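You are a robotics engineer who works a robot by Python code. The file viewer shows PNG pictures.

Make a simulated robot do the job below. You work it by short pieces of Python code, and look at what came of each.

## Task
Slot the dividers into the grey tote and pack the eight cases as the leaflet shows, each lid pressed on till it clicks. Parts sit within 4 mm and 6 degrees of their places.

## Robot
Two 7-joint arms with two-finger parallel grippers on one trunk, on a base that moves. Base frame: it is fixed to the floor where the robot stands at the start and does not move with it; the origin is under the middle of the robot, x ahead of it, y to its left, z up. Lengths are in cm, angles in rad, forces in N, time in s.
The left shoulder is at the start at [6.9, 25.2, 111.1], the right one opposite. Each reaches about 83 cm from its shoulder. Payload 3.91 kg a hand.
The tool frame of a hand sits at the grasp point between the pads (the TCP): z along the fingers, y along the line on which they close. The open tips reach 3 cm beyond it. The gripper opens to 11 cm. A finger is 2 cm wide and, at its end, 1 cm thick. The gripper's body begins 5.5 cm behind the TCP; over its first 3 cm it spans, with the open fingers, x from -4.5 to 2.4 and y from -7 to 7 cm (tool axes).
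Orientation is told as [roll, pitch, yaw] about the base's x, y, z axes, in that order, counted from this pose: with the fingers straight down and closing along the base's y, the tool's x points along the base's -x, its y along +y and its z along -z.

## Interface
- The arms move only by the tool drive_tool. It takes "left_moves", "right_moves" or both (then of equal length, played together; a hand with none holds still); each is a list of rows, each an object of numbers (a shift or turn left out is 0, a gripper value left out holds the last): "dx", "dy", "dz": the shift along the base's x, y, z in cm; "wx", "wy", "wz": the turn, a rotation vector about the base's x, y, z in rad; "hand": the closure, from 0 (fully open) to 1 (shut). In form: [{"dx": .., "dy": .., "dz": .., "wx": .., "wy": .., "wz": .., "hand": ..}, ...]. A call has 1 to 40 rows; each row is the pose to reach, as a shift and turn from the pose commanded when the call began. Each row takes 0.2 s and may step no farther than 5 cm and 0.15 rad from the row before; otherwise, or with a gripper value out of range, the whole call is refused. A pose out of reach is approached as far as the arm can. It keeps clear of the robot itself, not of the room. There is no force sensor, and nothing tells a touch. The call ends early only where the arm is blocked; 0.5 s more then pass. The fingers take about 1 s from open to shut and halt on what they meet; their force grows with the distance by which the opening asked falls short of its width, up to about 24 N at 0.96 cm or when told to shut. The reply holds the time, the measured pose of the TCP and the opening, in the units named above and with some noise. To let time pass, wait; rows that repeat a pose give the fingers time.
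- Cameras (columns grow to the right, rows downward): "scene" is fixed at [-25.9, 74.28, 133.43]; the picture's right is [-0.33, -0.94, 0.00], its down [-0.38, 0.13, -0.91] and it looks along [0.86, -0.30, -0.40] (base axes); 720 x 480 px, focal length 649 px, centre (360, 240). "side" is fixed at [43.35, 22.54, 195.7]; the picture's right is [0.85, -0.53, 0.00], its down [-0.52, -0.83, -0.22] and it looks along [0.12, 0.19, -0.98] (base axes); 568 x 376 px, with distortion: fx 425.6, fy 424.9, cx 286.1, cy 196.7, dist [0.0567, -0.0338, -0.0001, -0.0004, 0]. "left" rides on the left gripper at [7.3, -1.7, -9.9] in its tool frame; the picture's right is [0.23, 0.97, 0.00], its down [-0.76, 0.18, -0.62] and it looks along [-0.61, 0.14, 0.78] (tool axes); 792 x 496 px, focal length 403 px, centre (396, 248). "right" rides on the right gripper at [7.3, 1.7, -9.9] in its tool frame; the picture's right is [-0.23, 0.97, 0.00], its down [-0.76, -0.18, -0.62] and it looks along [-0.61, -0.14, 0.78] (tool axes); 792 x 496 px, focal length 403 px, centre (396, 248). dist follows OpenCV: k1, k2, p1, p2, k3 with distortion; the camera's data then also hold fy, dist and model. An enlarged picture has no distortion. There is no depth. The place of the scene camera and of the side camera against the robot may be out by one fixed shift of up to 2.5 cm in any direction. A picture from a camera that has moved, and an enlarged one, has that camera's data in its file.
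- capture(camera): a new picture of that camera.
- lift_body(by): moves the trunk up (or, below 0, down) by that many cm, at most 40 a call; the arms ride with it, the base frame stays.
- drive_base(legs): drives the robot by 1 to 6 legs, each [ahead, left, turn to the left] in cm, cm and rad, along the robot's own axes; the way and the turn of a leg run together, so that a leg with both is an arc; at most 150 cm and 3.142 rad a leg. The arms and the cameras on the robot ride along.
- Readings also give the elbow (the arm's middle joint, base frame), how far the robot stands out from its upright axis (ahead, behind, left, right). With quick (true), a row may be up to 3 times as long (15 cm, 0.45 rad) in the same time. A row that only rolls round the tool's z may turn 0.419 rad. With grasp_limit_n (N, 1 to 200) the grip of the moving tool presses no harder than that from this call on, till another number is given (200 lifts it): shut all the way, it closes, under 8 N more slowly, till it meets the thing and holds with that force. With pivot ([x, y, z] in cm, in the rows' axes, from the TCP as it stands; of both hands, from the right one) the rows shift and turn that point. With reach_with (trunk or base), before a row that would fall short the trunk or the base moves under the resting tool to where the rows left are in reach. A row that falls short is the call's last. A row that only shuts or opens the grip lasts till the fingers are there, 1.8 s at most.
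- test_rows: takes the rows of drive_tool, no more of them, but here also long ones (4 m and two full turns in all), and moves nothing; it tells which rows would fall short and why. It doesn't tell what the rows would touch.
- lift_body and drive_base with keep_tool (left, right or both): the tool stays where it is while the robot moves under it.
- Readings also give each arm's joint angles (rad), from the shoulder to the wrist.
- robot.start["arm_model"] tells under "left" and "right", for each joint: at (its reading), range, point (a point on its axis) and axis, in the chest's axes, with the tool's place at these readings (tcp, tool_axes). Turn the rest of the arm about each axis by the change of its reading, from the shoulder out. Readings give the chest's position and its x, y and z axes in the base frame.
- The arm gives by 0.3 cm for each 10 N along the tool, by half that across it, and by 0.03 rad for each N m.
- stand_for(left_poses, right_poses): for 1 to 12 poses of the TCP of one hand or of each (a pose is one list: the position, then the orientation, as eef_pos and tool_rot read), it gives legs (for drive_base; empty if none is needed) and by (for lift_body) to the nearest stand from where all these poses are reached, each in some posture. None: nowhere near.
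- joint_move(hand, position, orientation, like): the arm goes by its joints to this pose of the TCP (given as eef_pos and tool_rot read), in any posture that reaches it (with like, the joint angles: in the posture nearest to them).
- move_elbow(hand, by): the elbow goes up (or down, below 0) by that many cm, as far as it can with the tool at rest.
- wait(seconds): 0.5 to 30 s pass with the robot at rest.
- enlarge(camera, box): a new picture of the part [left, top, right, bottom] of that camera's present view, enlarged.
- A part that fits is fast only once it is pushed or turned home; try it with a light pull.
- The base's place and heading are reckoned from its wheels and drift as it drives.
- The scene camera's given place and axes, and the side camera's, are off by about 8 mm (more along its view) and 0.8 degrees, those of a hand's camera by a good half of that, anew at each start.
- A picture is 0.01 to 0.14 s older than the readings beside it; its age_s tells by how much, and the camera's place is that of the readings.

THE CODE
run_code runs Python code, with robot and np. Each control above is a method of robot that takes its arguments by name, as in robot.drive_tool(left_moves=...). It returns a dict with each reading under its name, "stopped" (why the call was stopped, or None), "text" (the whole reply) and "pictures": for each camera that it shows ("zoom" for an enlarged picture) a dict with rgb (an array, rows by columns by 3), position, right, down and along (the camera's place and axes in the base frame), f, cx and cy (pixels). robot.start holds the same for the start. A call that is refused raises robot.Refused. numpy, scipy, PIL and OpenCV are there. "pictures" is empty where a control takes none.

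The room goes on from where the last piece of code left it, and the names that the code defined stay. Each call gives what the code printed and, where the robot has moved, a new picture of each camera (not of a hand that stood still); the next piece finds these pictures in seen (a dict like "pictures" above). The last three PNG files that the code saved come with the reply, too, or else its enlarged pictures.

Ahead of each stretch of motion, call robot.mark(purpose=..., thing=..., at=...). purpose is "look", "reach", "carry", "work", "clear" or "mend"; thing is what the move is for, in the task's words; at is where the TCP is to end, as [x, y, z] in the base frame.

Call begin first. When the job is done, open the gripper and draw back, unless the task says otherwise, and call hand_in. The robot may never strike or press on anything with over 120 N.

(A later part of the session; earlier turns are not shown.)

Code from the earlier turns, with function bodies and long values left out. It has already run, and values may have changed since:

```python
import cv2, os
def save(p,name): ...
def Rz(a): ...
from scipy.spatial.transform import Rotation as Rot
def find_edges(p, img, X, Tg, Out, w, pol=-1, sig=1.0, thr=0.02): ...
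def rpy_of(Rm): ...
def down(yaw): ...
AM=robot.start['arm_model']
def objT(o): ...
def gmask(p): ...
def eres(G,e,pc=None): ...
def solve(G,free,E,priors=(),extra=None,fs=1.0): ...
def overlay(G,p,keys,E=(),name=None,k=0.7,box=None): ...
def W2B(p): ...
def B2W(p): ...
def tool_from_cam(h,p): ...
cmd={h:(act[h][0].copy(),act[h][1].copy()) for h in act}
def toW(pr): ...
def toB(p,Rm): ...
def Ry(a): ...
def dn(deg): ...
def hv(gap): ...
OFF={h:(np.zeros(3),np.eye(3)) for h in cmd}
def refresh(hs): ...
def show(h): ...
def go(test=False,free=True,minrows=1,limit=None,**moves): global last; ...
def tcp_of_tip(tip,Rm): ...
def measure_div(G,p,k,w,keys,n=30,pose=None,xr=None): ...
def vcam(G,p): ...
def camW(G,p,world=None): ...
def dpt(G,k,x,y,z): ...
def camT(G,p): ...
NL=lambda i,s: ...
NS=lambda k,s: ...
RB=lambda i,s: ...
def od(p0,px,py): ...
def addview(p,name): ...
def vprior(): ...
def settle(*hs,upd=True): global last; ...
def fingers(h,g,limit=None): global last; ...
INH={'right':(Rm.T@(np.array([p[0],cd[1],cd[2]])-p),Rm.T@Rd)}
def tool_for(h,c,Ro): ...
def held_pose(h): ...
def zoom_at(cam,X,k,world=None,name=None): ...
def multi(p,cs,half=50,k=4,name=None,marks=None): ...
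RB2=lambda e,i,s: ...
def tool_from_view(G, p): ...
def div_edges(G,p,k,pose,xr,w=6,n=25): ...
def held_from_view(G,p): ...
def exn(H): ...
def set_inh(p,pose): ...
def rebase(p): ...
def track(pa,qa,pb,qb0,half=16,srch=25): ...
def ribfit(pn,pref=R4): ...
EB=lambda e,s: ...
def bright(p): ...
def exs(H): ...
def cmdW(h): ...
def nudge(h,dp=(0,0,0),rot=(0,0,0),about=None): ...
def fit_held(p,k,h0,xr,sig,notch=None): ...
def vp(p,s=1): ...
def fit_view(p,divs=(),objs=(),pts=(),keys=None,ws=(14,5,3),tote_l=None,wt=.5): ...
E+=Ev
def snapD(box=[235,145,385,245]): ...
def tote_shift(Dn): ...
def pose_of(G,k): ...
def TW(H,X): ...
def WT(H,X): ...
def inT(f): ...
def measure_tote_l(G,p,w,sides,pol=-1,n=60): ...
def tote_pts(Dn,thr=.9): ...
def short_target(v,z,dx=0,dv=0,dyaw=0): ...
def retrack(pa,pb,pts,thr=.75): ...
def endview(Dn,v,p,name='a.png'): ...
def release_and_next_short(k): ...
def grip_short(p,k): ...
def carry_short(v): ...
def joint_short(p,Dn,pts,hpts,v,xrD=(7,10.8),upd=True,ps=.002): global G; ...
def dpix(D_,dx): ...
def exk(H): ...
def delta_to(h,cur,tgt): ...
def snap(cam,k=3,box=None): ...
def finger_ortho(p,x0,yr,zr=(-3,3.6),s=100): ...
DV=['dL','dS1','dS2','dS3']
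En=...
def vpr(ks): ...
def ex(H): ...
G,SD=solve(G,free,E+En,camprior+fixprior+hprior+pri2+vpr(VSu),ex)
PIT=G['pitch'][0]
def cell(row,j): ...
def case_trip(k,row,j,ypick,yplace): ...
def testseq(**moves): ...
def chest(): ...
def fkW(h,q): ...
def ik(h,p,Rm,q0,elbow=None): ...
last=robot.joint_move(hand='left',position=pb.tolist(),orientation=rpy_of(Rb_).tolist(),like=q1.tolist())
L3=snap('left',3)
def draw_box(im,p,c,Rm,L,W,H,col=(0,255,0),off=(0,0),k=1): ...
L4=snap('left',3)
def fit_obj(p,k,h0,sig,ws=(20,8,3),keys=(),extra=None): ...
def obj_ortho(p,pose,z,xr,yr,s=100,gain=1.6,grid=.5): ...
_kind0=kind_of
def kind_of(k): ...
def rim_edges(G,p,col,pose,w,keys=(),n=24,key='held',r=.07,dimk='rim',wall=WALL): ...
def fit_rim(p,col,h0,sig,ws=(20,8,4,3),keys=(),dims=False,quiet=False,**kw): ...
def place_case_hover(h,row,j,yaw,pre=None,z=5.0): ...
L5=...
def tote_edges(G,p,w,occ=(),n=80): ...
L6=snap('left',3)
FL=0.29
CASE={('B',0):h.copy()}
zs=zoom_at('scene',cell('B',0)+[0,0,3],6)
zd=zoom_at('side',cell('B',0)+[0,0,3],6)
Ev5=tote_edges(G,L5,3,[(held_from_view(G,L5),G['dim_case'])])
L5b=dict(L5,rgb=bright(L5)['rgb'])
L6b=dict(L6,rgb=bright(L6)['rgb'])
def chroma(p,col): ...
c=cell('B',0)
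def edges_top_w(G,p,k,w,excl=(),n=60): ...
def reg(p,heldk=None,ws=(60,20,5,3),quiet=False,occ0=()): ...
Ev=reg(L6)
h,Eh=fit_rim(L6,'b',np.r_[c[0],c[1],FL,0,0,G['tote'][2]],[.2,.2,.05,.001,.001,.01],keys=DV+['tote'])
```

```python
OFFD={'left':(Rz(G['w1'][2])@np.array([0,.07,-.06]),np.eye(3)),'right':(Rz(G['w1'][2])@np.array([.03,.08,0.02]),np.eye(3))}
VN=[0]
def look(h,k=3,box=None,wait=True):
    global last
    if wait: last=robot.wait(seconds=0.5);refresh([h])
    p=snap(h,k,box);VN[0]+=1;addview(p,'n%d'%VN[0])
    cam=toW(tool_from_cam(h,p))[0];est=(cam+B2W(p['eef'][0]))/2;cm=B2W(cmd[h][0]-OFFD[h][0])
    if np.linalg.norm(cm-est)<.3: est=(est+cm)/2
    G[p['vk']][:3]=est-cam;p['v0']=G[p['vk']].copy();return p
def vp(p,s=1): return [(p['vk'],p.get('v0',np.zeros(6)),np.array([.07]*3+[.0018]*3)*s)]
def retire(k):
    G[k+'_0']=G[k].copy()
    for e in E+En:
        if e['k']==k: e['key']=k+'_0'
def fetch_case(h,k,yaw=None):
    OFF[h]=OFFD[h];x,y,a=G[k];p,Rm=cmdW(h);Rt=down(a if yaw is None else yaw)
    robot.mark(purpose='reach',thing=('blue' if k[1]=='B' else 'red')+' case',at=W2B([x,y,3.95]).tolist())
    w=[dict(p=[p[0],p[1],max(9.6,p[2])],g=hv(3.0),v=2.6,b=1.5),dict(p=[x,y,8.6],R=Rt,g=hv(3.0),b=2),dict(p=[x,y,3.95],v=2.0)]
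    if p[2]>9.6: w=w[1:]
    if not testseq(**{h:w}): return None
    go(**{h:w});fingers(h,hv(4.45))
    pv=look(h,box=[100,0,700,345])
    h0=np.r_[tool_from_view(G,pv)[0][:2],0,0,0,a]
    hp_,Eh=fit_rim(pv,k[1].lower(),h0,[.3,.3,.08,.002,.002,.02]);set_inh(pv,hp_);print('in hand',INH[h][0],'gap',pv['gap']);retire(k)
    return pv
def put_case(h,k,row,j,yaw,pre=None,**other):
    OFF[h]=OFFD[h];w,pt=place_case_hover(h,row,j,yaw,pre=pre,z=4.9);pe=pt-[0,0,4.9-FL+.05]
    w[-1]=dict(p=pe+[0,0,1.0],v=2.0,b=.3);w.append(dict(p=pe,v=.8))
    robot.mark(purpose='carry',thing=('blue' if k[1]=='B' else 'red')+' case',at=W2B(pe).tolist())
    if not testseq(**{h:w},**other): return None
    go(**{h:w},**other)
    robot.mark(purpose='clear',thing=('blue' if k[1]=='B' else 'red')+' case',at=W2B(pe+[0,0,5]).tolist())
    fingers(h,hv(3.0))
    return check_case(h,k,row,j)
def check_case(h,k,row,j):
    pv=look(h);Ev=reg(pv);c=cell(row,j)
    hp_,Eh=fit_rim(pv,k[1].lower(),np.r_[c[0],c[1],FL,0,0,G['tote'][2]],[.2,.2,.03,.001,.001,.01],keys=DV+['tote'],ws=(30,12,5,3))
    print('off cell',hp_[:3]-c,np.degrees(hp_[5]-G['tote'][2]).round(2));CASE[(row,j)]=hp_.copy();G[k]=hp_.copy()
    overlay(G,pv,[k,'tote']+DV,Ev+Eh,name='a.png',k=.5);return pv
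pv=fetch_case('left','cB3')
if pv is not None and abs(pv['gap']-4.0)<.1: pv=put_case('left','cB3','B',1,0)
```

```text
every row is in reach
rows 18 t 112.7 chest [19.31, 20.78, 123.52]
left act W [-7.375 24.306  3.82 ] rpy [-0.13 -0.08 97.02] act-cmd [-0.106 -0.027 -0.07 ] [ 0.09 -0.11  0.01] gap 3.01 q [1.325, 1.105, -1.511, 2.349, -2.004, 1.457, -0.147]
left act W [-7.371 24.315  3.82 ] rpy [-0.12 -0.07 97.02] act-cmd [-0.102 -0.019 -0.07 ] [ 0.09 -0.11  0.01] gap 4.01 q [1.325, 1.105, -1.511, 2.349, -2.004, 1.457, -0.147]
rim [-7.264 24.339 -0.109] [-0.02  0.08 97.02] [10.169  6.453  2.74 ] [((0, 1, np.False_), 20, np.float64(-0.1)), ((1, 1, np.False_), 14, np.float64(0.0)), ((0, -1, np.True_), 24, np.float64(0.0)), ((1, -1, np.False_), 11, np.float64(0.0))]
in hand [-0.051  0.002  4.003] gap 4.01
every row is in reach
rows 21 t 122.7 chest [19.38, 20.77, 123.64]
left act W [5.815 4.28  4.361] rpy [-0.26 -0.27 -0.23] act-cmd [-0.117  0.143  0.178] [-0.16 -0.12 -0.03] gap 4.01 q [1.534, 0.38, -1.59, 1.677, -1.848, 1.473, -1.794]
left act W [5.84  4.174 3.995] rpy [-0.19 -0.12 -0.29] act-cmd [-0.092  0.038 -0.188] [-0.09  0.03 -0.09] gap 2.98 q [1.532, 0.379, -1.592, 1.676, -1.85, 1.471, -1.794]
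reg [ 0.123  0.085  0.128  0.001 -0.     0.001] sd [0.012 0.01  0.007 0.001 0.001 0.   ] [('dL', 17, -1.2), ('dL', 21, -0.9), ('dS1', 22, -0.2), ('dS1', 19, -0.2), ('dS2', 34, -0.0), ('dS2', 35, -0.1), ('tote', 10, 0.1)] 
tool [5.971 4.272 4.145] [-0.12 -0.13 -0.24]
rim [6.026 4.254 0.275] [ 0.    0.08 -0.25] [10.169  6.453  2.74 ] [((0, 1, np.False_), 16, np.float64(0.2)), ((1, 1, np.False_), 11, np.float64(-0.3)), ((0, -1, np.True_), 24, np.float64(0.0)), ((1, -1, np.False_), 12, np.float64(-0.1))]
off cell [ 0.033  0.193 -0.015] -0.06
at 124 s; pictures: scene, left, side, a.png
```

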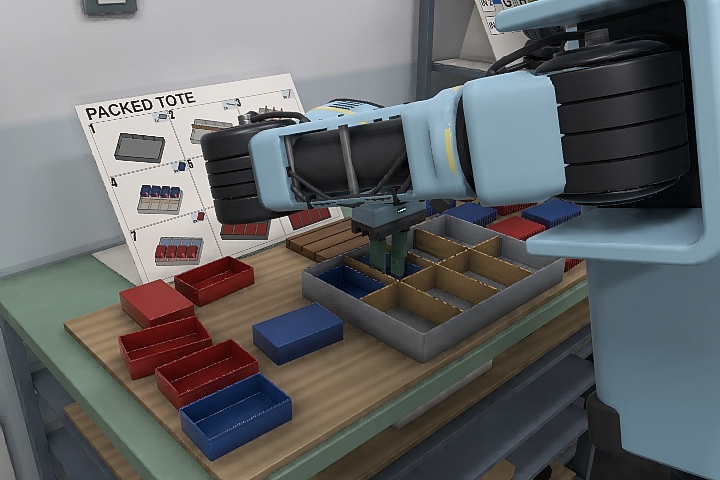

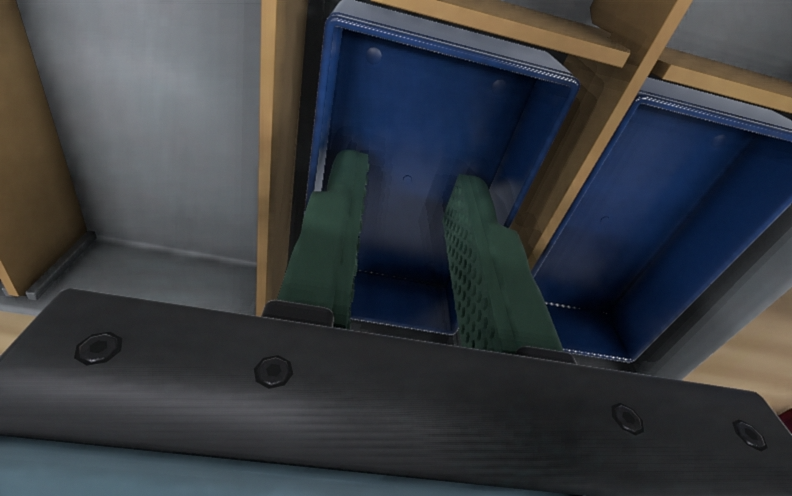

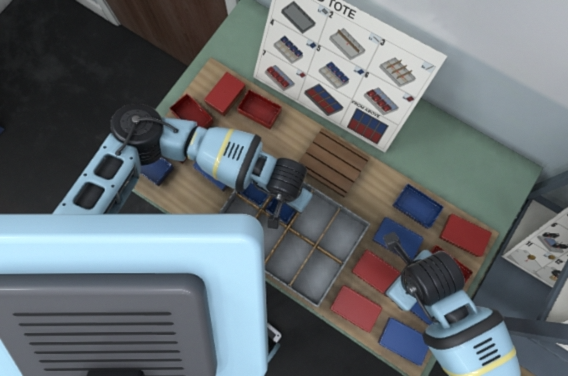

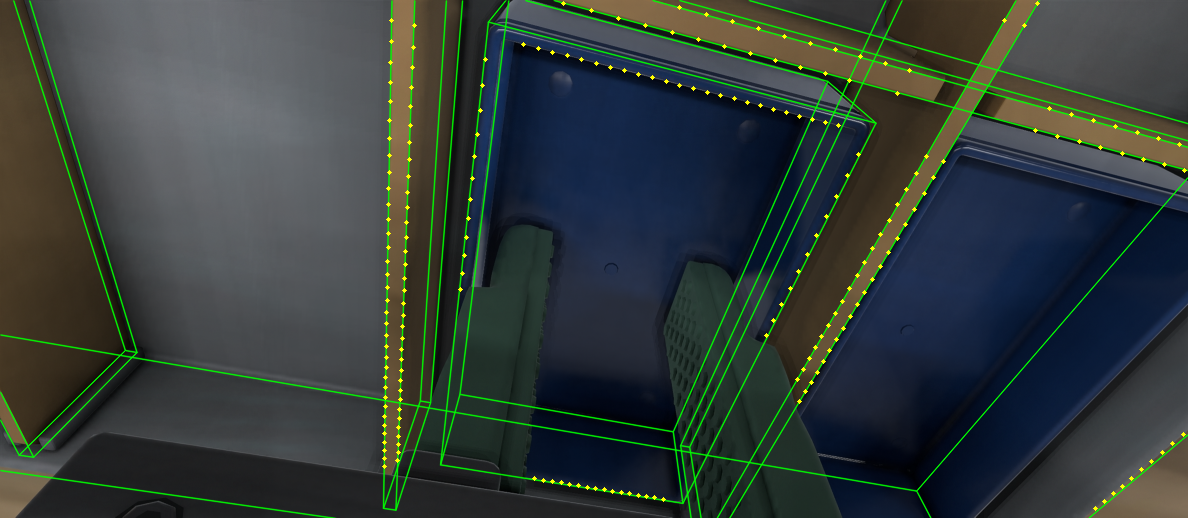

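```python
OFFD['left']=(Rz(G['w1'][2])@np.array([-0.02,-.03,-.03]),np.eye(3))
pv=fetch_case('left','cB2')
if pv is not None and abs(pv['gap']-4.0)<.1: pv=put_case('left','cB2','B',2,0)
```

```text
every row is in reach
rows 17 t 127.9 chest [19.32, 20.68, 123.74]
left act W [-5.667 39.314  4.151] rpy [ 0.02  0.03 87.74] act-cmd [-0.125  0.065  0.231] [-0.03  0.02  0.14] gap 2.98 q [1.321, 1.478, -1.503, 2.18, -1.859, 1.253, -0.824]
left act W [-5.668 39.16   4.001] rpy [-0.06  0.01 87.7 ] act-cmd [-0.126 -0.09   0.081] [-0.02 -0.05  0.11] gap 3.99 q [1.321, 1.478, -1.503, 2.183, -1.861, 1.253, -0.822]
rim [-5.533 39.258 -0.125] [-0.1  -0.24 87.44] [10.169  6.453  2.74 ] [((0, 1, np.False_), 20, np.float64(-0.1)), ((1, 1, np.False_), 14, np.float64(0.2)), ((0, -1, np.True_), 24, np.float64(-0.0)), ((1, -1, np.False_), 11, np.float64(0.4))]
in hand [-0.032 -0.006  4.104] gap 3.99
every row is in reach
rows 20 t 137.8 chest [19.38, 20.81, 123.71]
left act W [ 5.743 -4.159  4.398] rpy [0.02 0.21 0.05] act-cmd [-0.189 -0.113  0.084] [-0.03 -0.04 -0.02] gap 3.99 q [1.545, 0.136, -1.595, 1.464, -1.831, 1.484, -1.758]
left act W [ 5.774 -4.139  4.175] rpy [-0.12  0.12  0.11] act-cmd [-0.158 -0.093 -0.139] [-0.17 -0.13  0.04] gap 3.02 q [1.543, 0.136, -1.597, 1.466, -1.834, 1.482, -1.754]
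reg [ 0.25   0.08   0.115  0.003 -0.001  0.001] sd [0.012 0.009 0.008 0.001 0.001 0.001] [('dL', 15, -0.8), ('dL', 18, -0.6), ('dS1', 13, -0.3), ('dS1', 15, -1.1), ('dS2', 22, -0.4), ('dS2', 21, -0.2), ('dS3', 33, -0.1), ('dS3', 35, -0.1)] 
tool [ 6.032 -4.027  4.318] [0.07 0.11 0.15]
rim [ 5.963 -4.023  0.285] [-0.   -0.   -0.07] [10.169  6.453  2.74 ] [((0, 1, np.False_), 9, np.float64(-0.2)), ((1, 1, np.False_), 11, np.float64(-0.0)), ((0, -1, np.True_), 24, np.float64(-0.0)), ((1, -1, np.False_), 13, np.float64(0.0))]
off cell [-0.003 -0.005 -0.005] 0.12
at 139 s; pictures: scene, left, side, a.png
```

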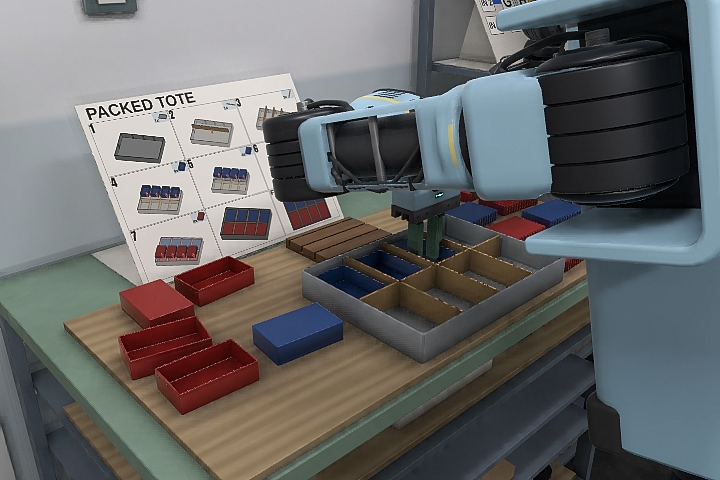

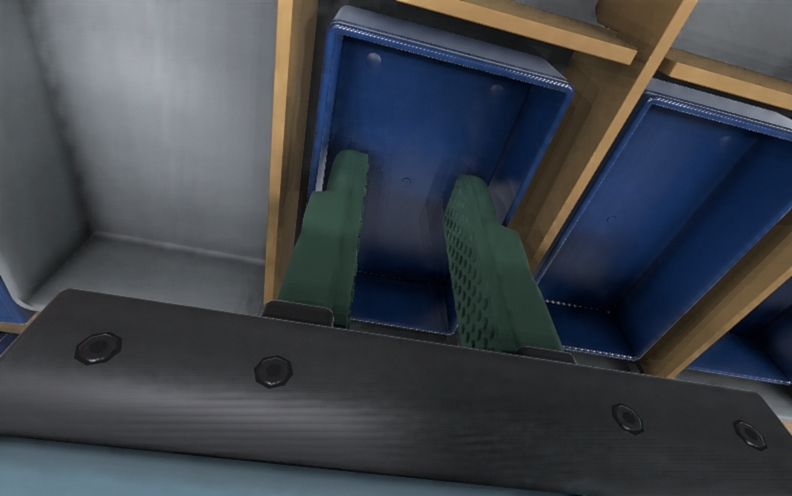

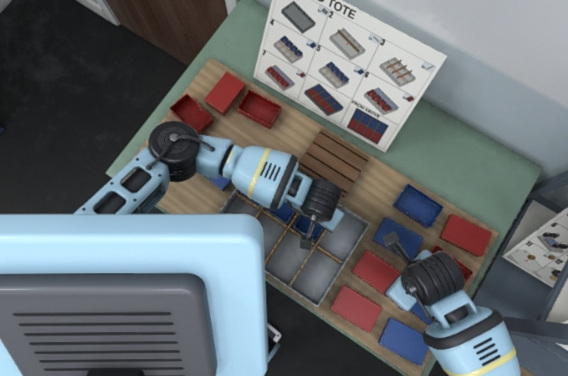

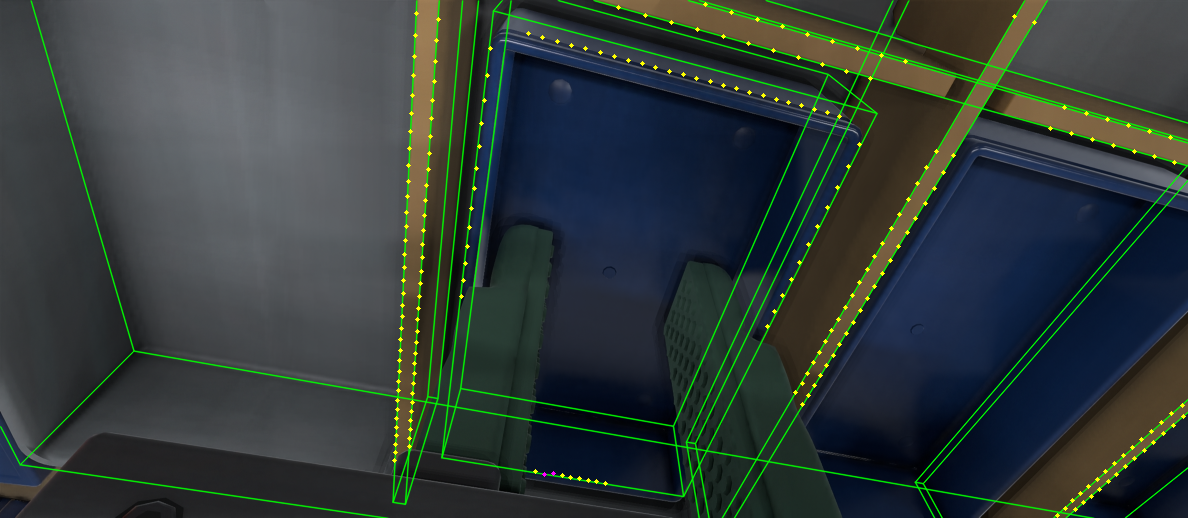

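```python
def refit_case(pv,k,row,j):
    c=cell(row,j);h0=held_from_view(G,pv);h0=np.r_[h0[:2],FL,0,0,(h0[5]+np.pi/2)%np.pi-np.pi/2]
    hp_,Eh=fit_rim(pv,k[1].lower(),h0,[.2,.2,.03,.001,.001,.01],keys=DV+['tote'],ws=(14,8,5,3))
    print('off cell',hp_[:3]-c,np.degrees(hp_[5]-G['tote'][2]).round(2));CASE[(row,j)]=hp_.copy();G[k]=hp_.copy();return Eh
def check_case(h,k,row,j):
    pv=look(h);Ev=reg(pv);Eh=refit_case(pv,k,row,j)
    overlay(G,pv,[k,'tote']+DV,Ev+Eh,name='a.png',k=.5);return pv
Eh=refit_case(pv,'cB2','B',2);pvB2=pv
for k,j in(('cB3',1),): fit_rim(pv,'b',CASE[('B',j)],[.2,.2,.03,.001,.001,.01],keys=DV+['tote'],ws=(8,5,3));print(CASE[('B',j)])
overlay(G,pv,['cB2','cB3'],Eh,name='a.png',k=.5);print(B2W(cmd['left'][0]),tool_from_view(G,pv)[0])
```

```text
rim [ 6.042 -4.025  0.289] [-0.01 -0.02 -0.08] [10.169  6.453  2.74 ] [((0, 1, np.False_), 3, np.float64(-2.5)), ((1, 1, np.False_), 11, np.float64(0.0)), ((0, -1, np.True_), 24, np.float64(-0.0)), ((1, -1, np.False_), 12, np.float64(0.1))]
off cell [ 0.075 -0.007 -0.001] 0.11
rim [6.03  4.355 0.261] [-0.01  0.09 -0.21] [10.169  6.453  2.74 ] [((1, 1, np.False_), 18, np.float64(-0.0)), ((0, -1, np.True_), 18, np.float64(-0.0)), ((1, -1, np.True_), 17, np.float64(0.1))]
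[ 6.026  4.254  0.275  0.     0.001 -0.004]
[ 5.932 -4.046  4.314] [ 6.032 -4.027  4.318]
at 139 s; pictures: a.png
```

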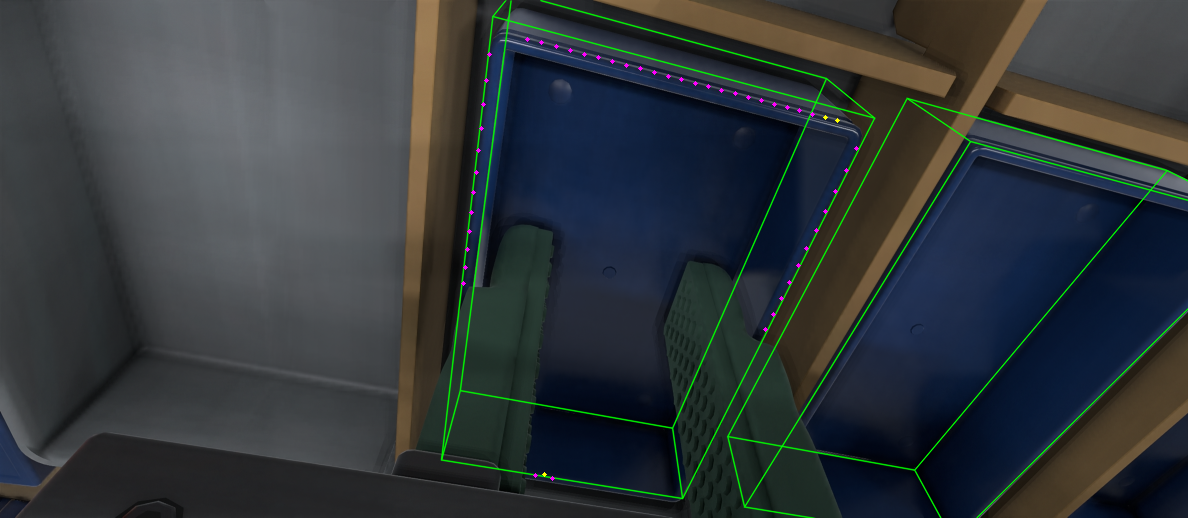

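```python
import inspect
h0=G['cB2'].copy();h0[0]+=.2
hp_,Eh=fit_rim(pvB2,'b',h0,[.2,.2,.03,.001,.001,.01],keys=DV+['tote'],ws=(14,8,5,3))
print(hp_[:3]-cell('B',2))
im=obj_ortho(pvB2,np.r_[cell('B',2),0,0,G['tote'][2]],2.74,(-7,7),(-5,5),s=80)
save(im,'a.png')
overlay(G,pvB2,[],Eh,name='b.png',k=.5)
```

```text
rim [ 6.267 -4.023  0.274] [-0.01  0.07 -0.08] [10.169  6.453  2.74 ] [((0, 1, np.False_), 16, np.float64(0.2)), ((1, 1, np.False_), 12, np.float64(-0.3)), ((0, -1, np.True_), 24, np.float64(0.1)), ((1, -1, np.False_), 12, np.float64(-0.2))]
[ 0.301 -0.005 -0.016]
at 139 s; pictures: a.png, b.png
```

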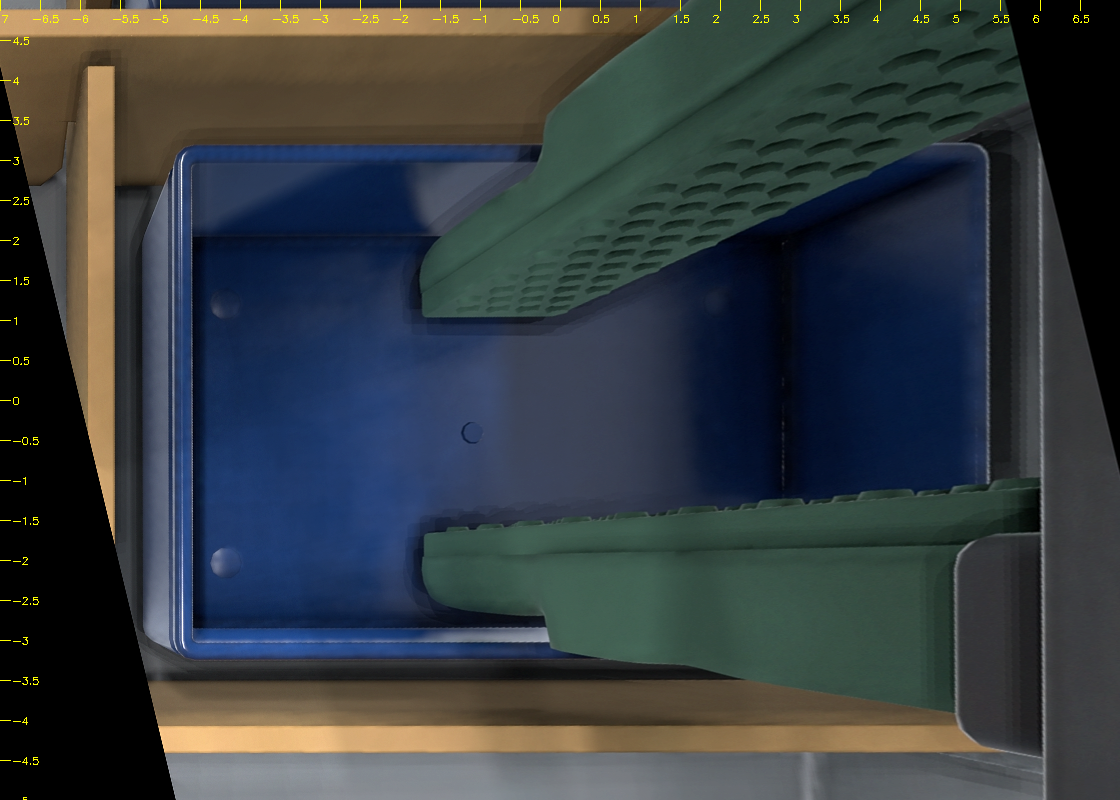

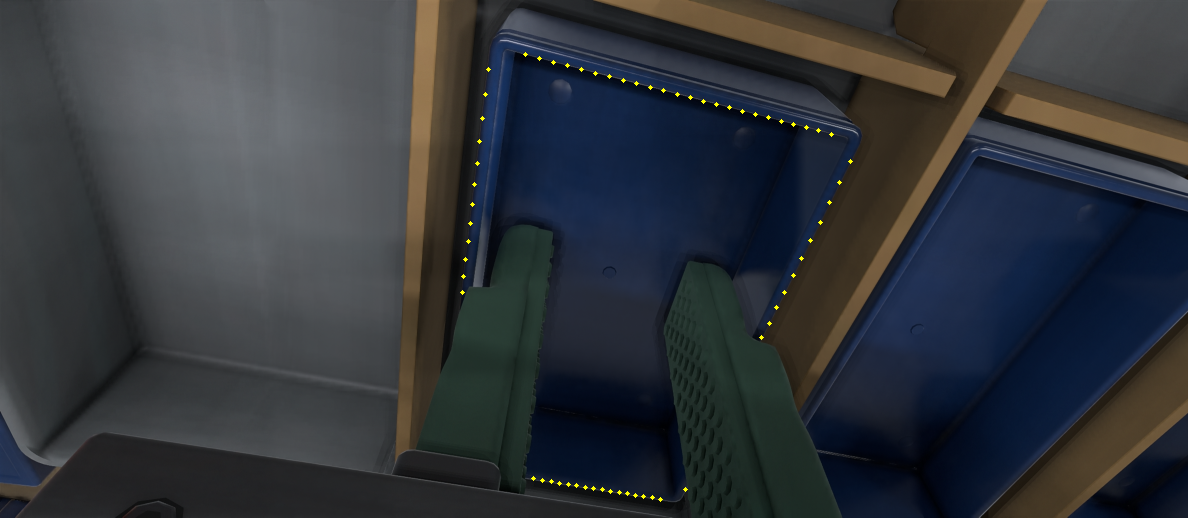

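```python
CASE[('B',2)]=hp_.copy();G['cB2']=hp_.copy()
am=robot.start['arm_model']
for h in am:
    print(h,am[h] if h=='left' else '')
for h in('left','right'): show(h);print(last[h+'_elbow'] if h+'_elbow' in last else [k for k in last])
```

```text
left {'at': [0.77667, 2.02598, 0.67195, 2.38185, -0.54891, 1.78076, -2.10958], 'range': [[-1.15192, 2.96706], [-0.40143, 2.56563], [-2.56563, 2.56563], [0.03491, 2.51327], [-2.86234, 2.86234], [-2.00713, 2.00713], [-3.00197, 3.00197]], 'point': [[2.0, 18.2, 0.0], [2.0, 25.2, 0.0], [-1.08, 34.17, 3.13], [-7.75, 54.27, 13.28], [-4.71, 47.28, 20.17], [2.35, 29.74, 29.05], [5.01, 29.74, 24.23]], 'axis': [[0.0, -1.0, 0.0], [0.7133, 0.0, 0.7009], [0.3081, -0.8982, -0.3136], [0.9367, 0.344, -0.065], [-0.3379, 0.8397, -0.4252], [0.7513, 0.5127, 0.4155], [-0.484, 0.0001, 0.875]], 'slides': [False, False, False, False, False, False, False], 'tcp': [11.55, 29.73, 12.42], 'tool_axes': [[-0.875, 0.0004, -0.484], [0.0004, 1.0, 0.0001], [0.484, -0.0001, -0.875]]}
right 
left act W [ 5.776 -4.141  4.19 ] rpy [-0.11  0.16  0.11] act-cmd [-0.156 -0.095 -0.124] [-0.15 -0.09  0.04] gap 3.02 q [1.543, 0.136, -1.595, 1.466, -1.833, 1.482, -1.756]
[40.38, 58.45, 114.17]
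right act W [  1.973 -27.118  18.021] rpy [  -0.25   -0.15 -100.04] act-cmd [-0.057 -0.198  0.001] [-0.1   0.27 -0.04] gap 2.93 q [1.777, 0.97, -1.487, 2.042, -1.567, 1.627, -0.363]
[60.21, -17.45, 122.31]
at 139 s; pictures: none, as the robot has not moved
```

```python
def Rtool(z,x):
    z=np.array(z,float);z/=np.linalg.norm(z);x=np.array(x,float);x-=z*(x@z);x/=np.linalg.norm(x);return np.stack([x,np.cross(z,x),z],1)
def qnow(h): return np.array(last[h+'_joint angles'])
def follow(h,q,poses,n=5):
    P,A,_=fkW(h,q);worst=0;mm=9
    lo,hi=np.array(AM[h]['range']).T
    for p,Rm in poses:
        rv=Rot.from_matrix(Rm@A.T).as_rotvec()
        for s in np.linspace(0,1,n+1)[1:]:
            q,e=ik(h,P+(np.array(p)-P)*s,Rot.from_rotvec(rv*s).as_matrix()@A,q);worst=max(worst,e);mm=min(mm,np.minimum(q-lo,hi-q).min())
        P,A=np.array(p),Rm
    return q,worst,mm
qL,e,m=follow('left',qnow('left'),[([2.73,24.2,4.2],dn(84))]);print(qL,e,m)
ang=lambda A,B:np.degrees(Rot.from_matrix(A@B.T).magnitude()).round(0)
for C in([0,0,20],[6,0,20]):
  C=np.array(C,float)
  for phi in(0,45,90,135):
    xd=[-np.sin(np.radians(phi)),0,np.cos(np.radians(phi))]
    RL=Rtool([0,-1,0],xd);RR=Rtool([0,1,0],xd)
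    q1,e1,m1=follow('left',qL,[(C+[0,2.6,0],RL)])
    q2,e2,m2=follow('right',qnow('right'),[(C-[0,2.6,0],RR)])
    q3,e3,m3=follow('right',q2,[([5.9,-12,5],dn(0))])
    print(C,phi,'L',q1.round(2),round(e1,2),round(m1,2),ang(RL,dn(84)),'el',fkW('left',q1)[2][3].round(0),'\n      R',q2.round(2),round(e2,2),round(m2,2),ang(RR,dn(-100)),'place',round(e3,2),round(m3,2),ang(RR,dn(0)))
print(fkW('left',qnow('left'))[2].round(1))
```

```text
[ 1.402  0.96  -1.465  2.009 -1.887  1.458 -0.582] 1.011320772351518e-05 0.5016304227971546
[ 0.  0. 20.] 0 L [ 0.82  0.77 -0.86  2.06 -0.93  0.59 -1.21] 0.0 0.44 90.0 el [-18.  46.  16.] 
      R [ 0.92  0.7  -0.96  1.98 -0.89  0.62 -1.24] 0.0 0.42 90.0 place 0.0 0.51 120.0
[ 0.  0. 20.] 45 L [ 0.78  0.74 -0.81  2.06 -0.99  0.63 -1.95] 0.0 0.33 96.0 el [-19.  45.  15.] 
      R [ 0.87  0.67 -0.89  1.98 -0.97  0.67 -1.97] 0.0 0.31 102.0 place 0.0 0.5 98.0
[ 0.  0. 20.] 90 L [ 0.76  0.73 -0.78  2.06 -1.02  0.65 -2.72] 0.0 0.24 117.0 el [-19.  45.  14.] 
      R [ 0.84  0.65 -0.85  1.98 -1.01  0.69 -2.73] 0.0 0.19 126.0 place 0.0 0.46 90.0
[ 0.  0. 20.] 135 L [ 1.51  0.91 -1.72  2.06 -2.86 -0.41 -1.47] 0.0 0.0 145.0 el [-12.  49.  29.] 
      R [ 1.56  0.8  -1.77  1.99 -2.86 -0.45 -1.44] 0.0 0.0 155.0 place 0.0 0.02 98.0
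[ 6.  0. 20.] 0 L [ 0.9   0.66 -0.83  1.83 -0.89  0.73 -1.25] 0.0 0.51 90.0 el [-16.  43.  15.] 
      R [ 0.99  0.59 -0.92  1.75 -0.85  0.76 -1.29] 0.0 0.49 90.0 place 0.0 0.5 120.0
[ 6.  0. 20.] 45 L [ 0.86  0.64 -0.77  1.83 -0.95  0.76 -2.  ] 0.0 0.43 96.0 el [-16.  43.  14.] 
      R [ 0.94  0.56 -0.85  1.75 -0.92  0.8  -2.03] 0.0 0.4 102.0 place 0.0 0.49 98.0
[ 6.  0. 20.] 90 L [ 0.85  0.62 -0.74  1.83 -0.98  0.78 -2.77] 0.0 0.24 117.0 el [-16.  42.  14.] 
      R [ 0.92  0.54 -0.81  1.75 -0.97  0.83 -2.78] 0.0 0.22 126.0 place 0.0 0.46 90.0
[ 6.  0. 20.] 135 L [ 1.62  0.81 -1.8   1.83 -2.81 -0.55 -1.44] 0.0 0.06 145.0 el [-9. 46. 30.] 
      R [ 1.64  0.7  -1.82  1.75 -2.83 -0.59 -1.4 ] 0.0 0.04 155.0 place 0.0 0.03 98.0
[[-34.9  18.2  36. ]
 [-34.6  25.1  36. ]
 [-25.   26.1  33.3]
 [ -2.5  25.4  26.9]
 [  2.2  16.4  25.2]
 [  6.1  -4.   23.4]
 [  6.   -4.   17.9]]
at 139 s; pictures: none, as the robot has not moved
```

```python
OFFD['left']=(np.array(Rz(G['w1'][2])@np.array([-.10,-.03,-.03])),np.eye(3))
h='left';p,Rm=cmdW(h);OFF[h]=OFFD[h];p,Rm=cmdW(h)
x,y,a=G['cB_flip']
robot.mark(purpose='reach',thing='upside-down blue case',at=W2B([x,y,4.0]).tolist())
w=[dict(p=[p[0],p[1],9.8],g=hv(3.0),v=2.6,b=1.5),dict(p=[x,y,9.0],R=down(a),g=hv(8.0),b=2),dict(p=[x,y,4.0],v=2.0)]
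if testseq(left=w):
    go(left=w)
    fingers(h,hv(5.9))
    pv=look(h,box=[100,0,700,345]);pvF=pv
    overlay(G,pv,['cB_flip'],name='a.png',k=.5)
```

```text
every row is in reach
rows 17 t 142.7 chest [19.41, 20.81, 123.72]
left act W [ 2.475 24.225  3.853] rpy [ 0.05 -0.05 83.91] act-cmd [-0.158  0.031 -0.117] [ 0.06  0.05 -0.13] gap 7.98 q [1.415, 0.963, -1.489, 2.009, -1.885, 1.443, -0.583]
left act W [ 2.476 24.225  3.852] rpy [ 0.05 -0.05 83.9 ] act-cmd [-0.157  0.03  -0.118] [ 0.05  0.05 -0.14] gap 6.38 q [1.415, 0.963, -1.489, 2.009, -1.885, 1.443, -0.583]
at 144 s; pictures: scene, left, side, a.png
```

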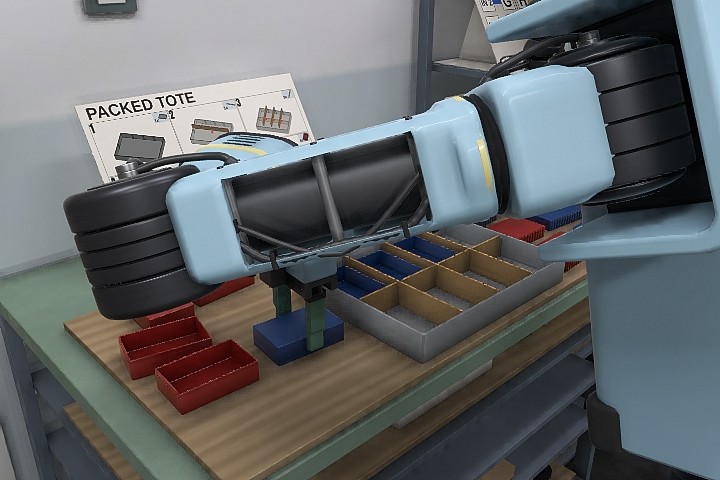

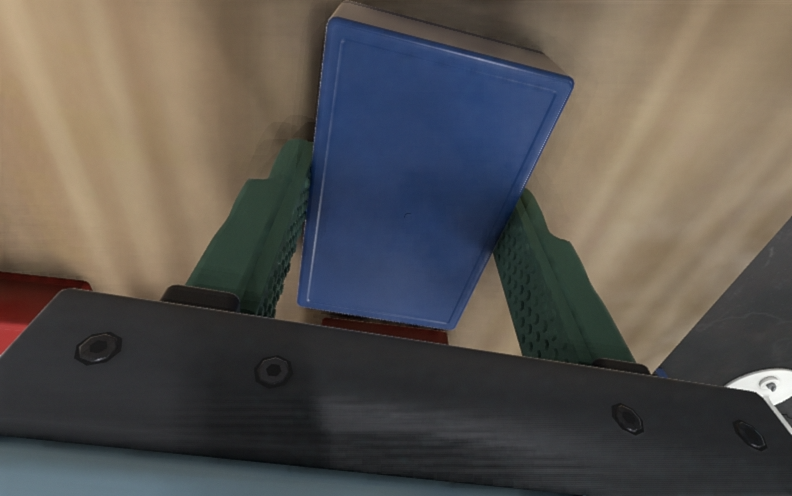

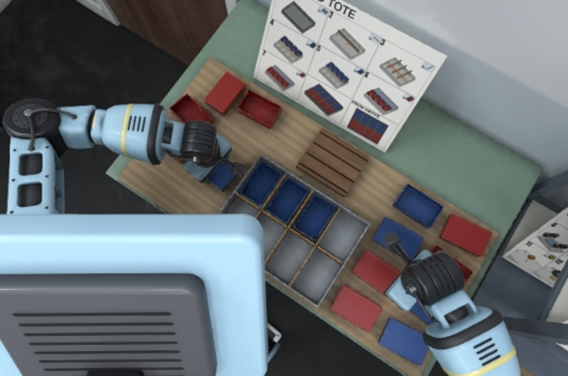

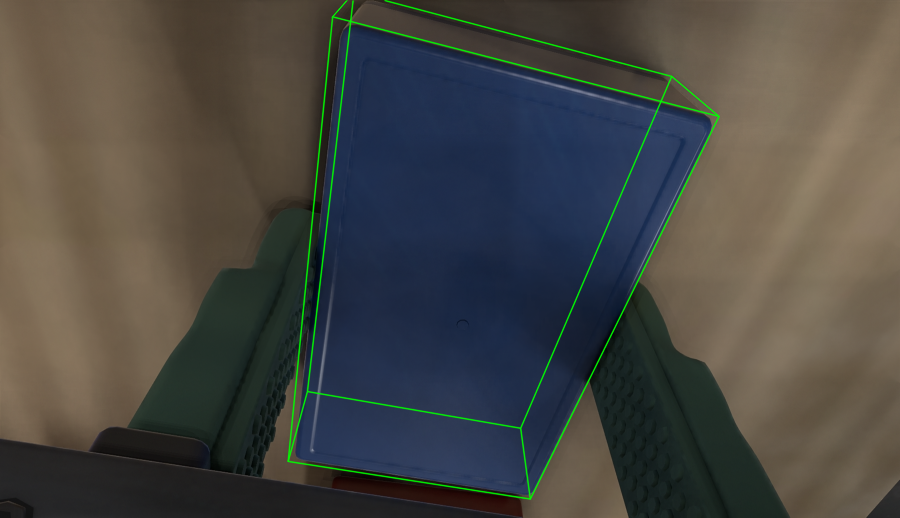

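```python
retire('cB_flip')
HC=np.array([6.,0,18]);RHL=Rtool([0,-1,0],[0,0,1]);RHR=Rtool([0,1,0],[0,0,1])
OFF['right']=OFFD['right']
pl,Rl=cmdW('left');pr,Rr_=cmdW('right')
wl=[dict(p=pl+[0,0,6.5],v=2.4,b=2.5),dict(p=HC+[0,2.6,0],R=RHL)]
wr=[dict(p=HC+[0,-5.8,0],R=RHR,g=hv(3.0))]
robot.mark(purpose='carry',thing='upside-down blue case (hand-over to turn it)',at=W2B(HC+[0,2.6,0]).tolist())
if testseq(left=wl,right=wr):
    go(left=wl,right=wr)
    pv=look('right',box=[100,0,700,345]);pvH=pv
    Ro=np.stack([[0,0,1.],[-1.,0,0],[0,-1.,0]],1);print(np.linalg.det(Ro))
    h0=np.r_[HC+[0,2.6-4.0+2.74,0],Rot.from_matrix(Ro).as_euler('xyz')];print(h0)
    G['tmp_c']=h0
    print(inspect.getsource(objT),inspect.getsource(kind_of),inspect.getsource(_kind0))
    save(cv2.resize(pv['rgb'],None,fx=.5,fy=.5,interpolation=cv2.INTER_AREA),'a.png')
```

```text
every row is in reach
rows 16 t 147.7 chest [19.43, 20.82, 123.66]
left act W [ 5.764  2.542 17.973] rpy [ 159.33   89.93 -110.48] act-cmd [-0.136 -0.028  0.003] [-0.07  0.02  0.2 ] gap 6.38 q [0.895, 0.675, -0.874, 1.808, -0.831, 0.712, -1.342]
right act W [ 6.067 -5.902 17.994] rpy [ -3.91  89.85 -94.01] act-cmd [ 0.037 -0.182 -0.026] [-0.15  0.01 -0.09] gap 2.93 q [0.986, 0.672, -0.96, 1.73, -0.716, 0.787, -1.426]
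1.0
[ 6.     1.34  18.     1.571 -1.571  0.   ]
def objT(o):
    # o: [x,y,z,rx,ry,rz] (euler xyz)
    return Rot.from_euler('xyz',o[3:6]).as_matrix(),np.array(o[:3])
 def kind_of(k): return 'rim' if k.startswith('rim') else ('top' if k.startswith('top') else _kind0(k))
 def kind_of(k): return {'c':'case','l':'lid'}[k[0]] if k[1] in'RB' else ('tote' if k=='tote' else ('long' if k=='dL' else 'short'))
at 148 s; pictures: scene, right, left, side, a.png
```

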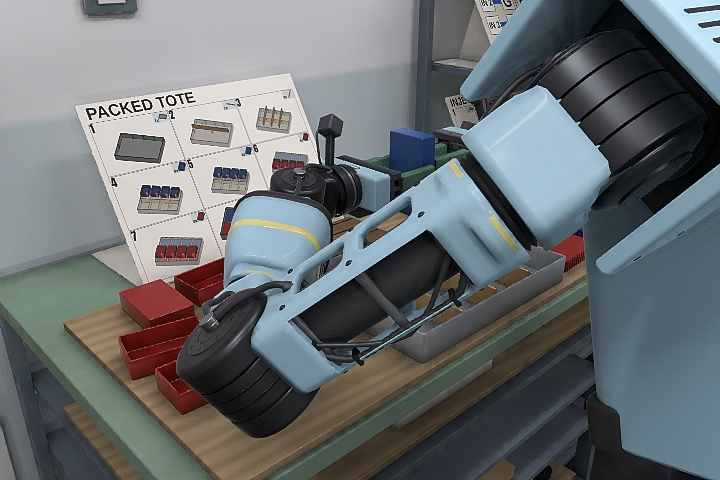

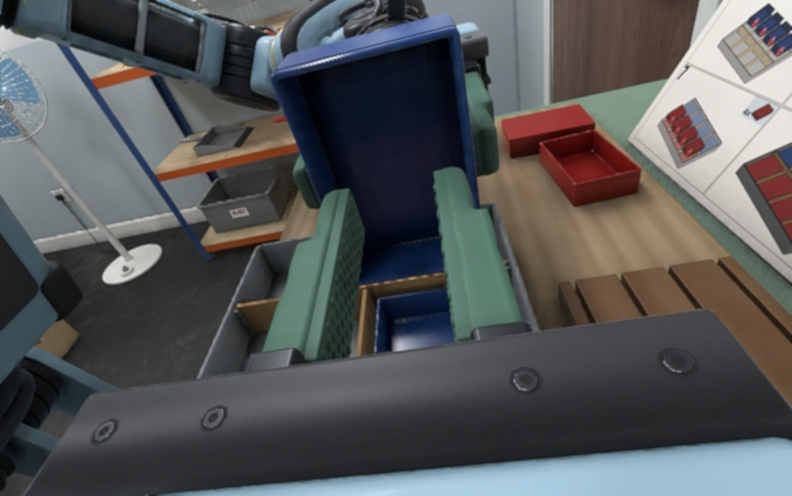

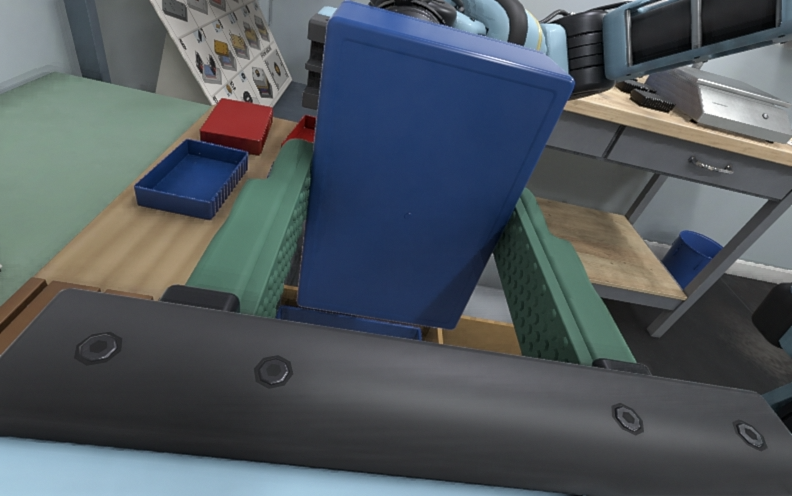

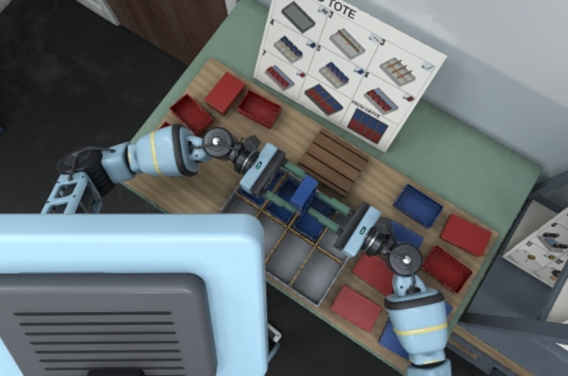

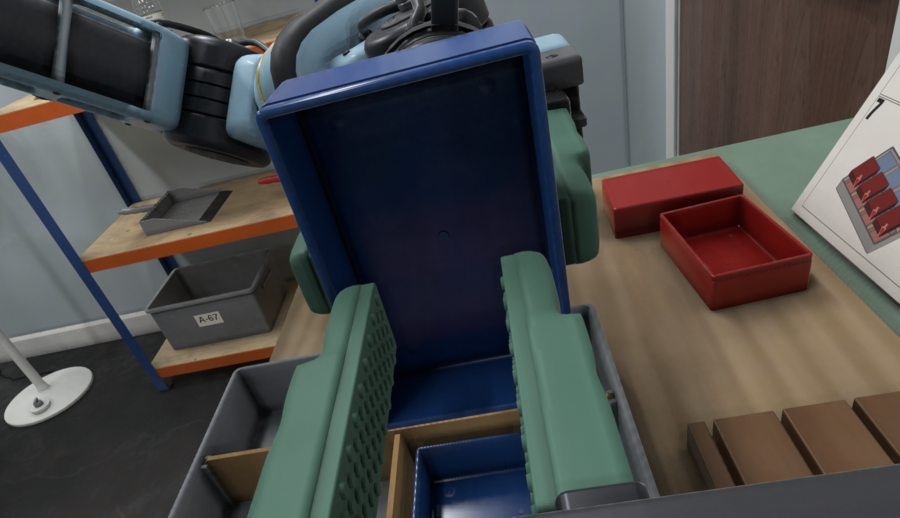

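```python
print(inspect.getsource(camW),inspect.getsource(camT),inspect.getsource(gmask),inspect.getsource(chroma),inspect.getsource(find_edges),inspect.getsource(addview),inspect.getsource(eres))
def virt(p):
    # the same picture, with the tool put at the origin of W, pointing down (yaw 0)
    h=p['cam'];pb,Rb=tool_from_cam(h,p);pv_,Rv=toB(np.zeros(3),dn(0));Q=Rv@Rb.T
    q=dict(p);q['position']=pv_+Q@(np.array(p['position'])-pb)
    for k in('right','down','along'): q[k]=Q@np.array(p[k])
    q['vk']='v_virt';G['v_virt']=np.zeros(6);return q
def rel_tool(q,pose):
    pt,Rt=tool_from_view(G,q);Rd,cd=objT(pose);return Rt.T@(cd-pt),Rt.T@Rd
q=virt(pvH);print(tool_from_view(G,q))
hp_,Eh=fit_rim(q,'b',[0,0,-7.15,0,0,0],[.3,.3,.3,.01,.01,.01])
print(rel_tool(q,hp_))
G['rim_t']=hp_
overlay(G,q,['rim_t'],Eh,name='a.png',k=.5)
```

```text
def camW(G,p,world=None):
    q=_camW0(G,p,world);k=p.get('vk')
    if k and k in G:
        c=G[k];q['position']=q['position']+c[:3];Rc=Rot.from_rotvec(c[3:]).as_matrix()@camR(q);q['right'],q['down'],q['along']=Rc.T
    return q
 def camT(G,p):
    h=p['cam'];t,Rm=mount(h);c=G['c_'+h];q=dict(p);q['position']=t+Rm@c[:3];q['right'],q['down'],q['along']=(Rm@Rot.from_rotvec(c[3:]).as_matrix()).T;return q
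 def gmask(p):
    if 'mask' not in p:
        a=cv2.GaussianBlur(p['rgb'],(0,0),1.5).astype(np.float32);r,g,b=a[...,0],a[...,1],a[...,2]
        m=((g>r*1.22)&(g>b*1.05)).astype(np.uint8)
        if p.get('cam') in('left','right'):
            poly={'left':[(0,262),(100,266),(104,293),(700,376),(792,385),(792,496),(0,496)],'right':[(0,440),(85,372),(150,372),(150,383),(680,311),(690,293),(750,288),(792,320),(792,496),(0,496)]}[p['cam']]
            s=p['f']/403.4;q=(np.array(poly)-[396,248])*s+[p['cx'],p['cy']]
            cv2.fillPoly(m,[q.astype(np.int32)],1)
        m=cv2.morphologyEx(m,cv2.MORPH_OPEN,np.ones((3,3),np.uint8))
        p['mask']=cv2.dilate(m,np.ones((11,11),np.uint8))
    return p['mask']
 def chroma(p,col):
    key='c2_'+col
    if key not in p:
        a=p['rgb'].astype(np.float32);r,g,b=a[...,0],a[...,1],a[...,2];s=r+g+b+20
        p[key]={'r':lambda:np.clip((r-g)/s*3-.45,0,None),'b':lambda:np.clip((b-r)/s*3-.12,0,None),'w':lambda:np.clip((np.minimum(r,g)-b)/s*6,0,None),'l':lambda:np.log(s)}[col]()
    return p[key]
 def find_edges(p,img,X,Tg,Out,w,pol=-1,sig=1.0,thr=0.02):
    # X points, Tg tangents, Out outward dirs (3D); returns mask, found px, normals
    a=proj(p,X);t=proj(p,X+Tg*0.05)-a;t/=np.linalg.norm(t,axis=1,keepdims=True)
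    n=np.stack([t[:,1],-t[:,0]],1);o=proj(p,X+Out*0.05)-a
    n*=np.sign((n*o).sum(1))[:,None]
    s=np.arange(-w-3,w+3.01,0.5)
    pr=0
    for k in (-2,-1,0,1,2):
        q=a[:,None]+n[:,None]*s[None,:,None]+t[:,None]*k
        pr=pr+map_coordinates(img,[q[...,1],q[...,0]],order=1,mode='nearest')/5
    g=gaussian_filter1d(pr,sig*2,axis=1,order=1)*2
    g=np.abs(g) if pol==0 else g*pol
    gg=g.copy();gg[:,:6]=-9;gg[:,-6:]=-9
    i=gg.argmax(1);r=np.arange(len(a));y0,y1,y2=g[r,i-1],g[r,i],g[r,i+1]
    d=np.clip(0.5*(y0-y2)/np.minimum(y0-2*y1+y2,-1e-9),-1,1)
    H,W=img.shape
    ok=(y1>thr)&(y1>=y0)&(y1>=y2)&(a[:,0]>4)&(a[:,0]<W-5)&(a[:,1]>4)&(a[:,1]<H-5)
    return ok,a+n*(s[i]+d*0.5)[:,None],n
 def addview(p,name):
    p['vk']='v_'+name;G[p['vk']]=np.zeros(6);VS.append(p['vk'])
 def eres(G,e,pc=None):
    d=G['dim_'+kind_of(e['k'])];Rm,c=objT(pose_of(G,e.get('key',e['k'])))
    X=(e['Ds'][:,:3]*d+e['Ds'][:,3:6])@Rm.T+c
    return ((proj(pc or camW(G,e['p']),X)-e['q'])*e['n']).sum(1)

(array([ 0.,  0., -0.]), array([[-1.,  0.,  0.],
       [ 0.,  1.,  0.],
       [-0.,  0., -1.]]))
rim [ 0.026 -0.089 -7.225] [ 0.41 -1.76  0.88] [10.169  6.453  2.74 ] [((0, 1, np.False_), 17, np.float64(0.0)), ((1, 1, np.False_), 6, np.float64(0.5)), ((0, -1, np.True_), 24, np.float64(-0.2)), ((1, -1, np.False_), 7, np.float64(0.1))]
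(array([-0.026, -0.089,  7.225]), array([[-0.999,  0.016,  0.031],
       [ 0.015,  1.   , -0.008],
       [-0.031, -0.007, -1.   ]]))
at 148 s; pictures: a.png
```

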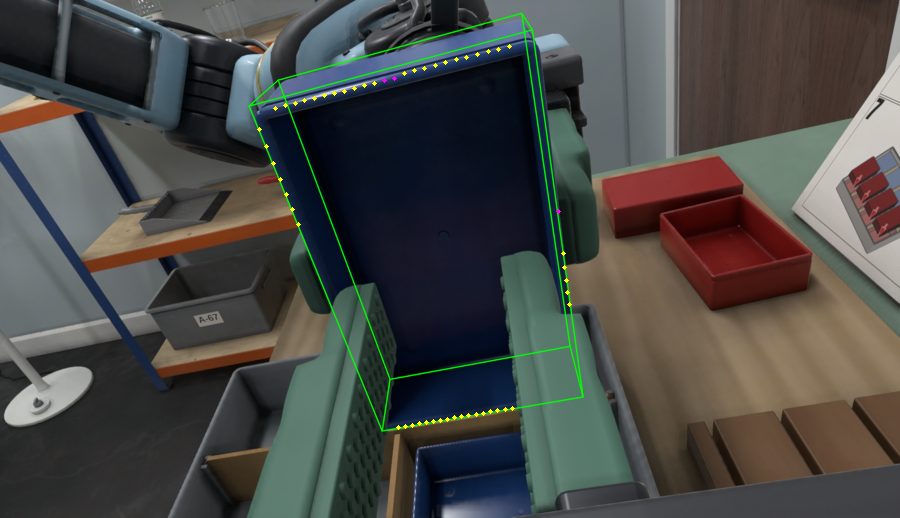

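```python
robot.mark(purpose='reach',thing='blue case (take it over from the left hand)',at=W2B(HC+[0,-2.6,0]).tolist())
go(right=[dict(p=HC+[-.05,-2.6,0],v=1.6)])
fingers('right',hv(4.45))
robot.mark(purpose='clear',thing='blue case',at=W2B(HC+[0,9,0]).tolist())
fingers('left',hv(8.2))
pv=look('right',box=[100,0,700,345]);pvH2=pv
q=virt(pv)
hp_,Eh=fit_rim(q,'b',[0,0,-4.03,0,0,0],[.2,.1,.15,.004,.004,.005])
print(rel_tool(q,hp_));G['rim_t']=hp_
overlay(G,q,['rim_t'],Eh,name='a.png',k=.6)
```

```text
rows 4 t 149.2 chest [19.52, 20.76, 123.54]
right act W [ 5.745 -2.698 18.079] rpy [ -18.78   89.8  -108.74] act-cmd [-0.235 -0.178  0.059] [-0.19  0.07  0.03] gap 2.93 q [1.009, 0.613, -1.0, 1.731, -0.761, 0.728, -1.391]
right act W [ 5.766 -2.764 18.17 ] rpy [108.55  89.66  18.46] act-cmd [-0.214 -0.244  0.15 ] [ 0.11 -0.32 -0.1 ] gap 3.99 q [1.004, 0.611, -0.995, 1.73, -0.759, 0.728, -1.401]
left act W [ 5.782  2.577 17.964] rpy [-44.53  89.95  45.55] act-cmd [-0.118  0.007 -0.006] [ 0.03 -0.03  0.08] gap 8.21 q [0.897, 0.675, -0.874, 1.806, -0.831, 0.714, -1.342]
rim [ 0.138 -0.015 -4.124] [-0.1  -0.02 -0.14] [10.169  6.453  2.74 ] [((0, 1, np.False_), 21, np.float64(0.0)), ((1, 1, np.False_), 7, np.float64(-0.0)), ((0, -1, np.True_), 24, np.float64(0.0)), ((1, -1, np.False_), 10, np.float64(0.1))]
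(array([-0.138, -0.015,  4.124]), array([[-1.   , -0.002,  0.   ],
       [-0.002,  1.   ,  0.002],
       [-0.   ,  0.002, -1.   ]]))
at 156 s; pictures: scene, right, left, side, a.png
```

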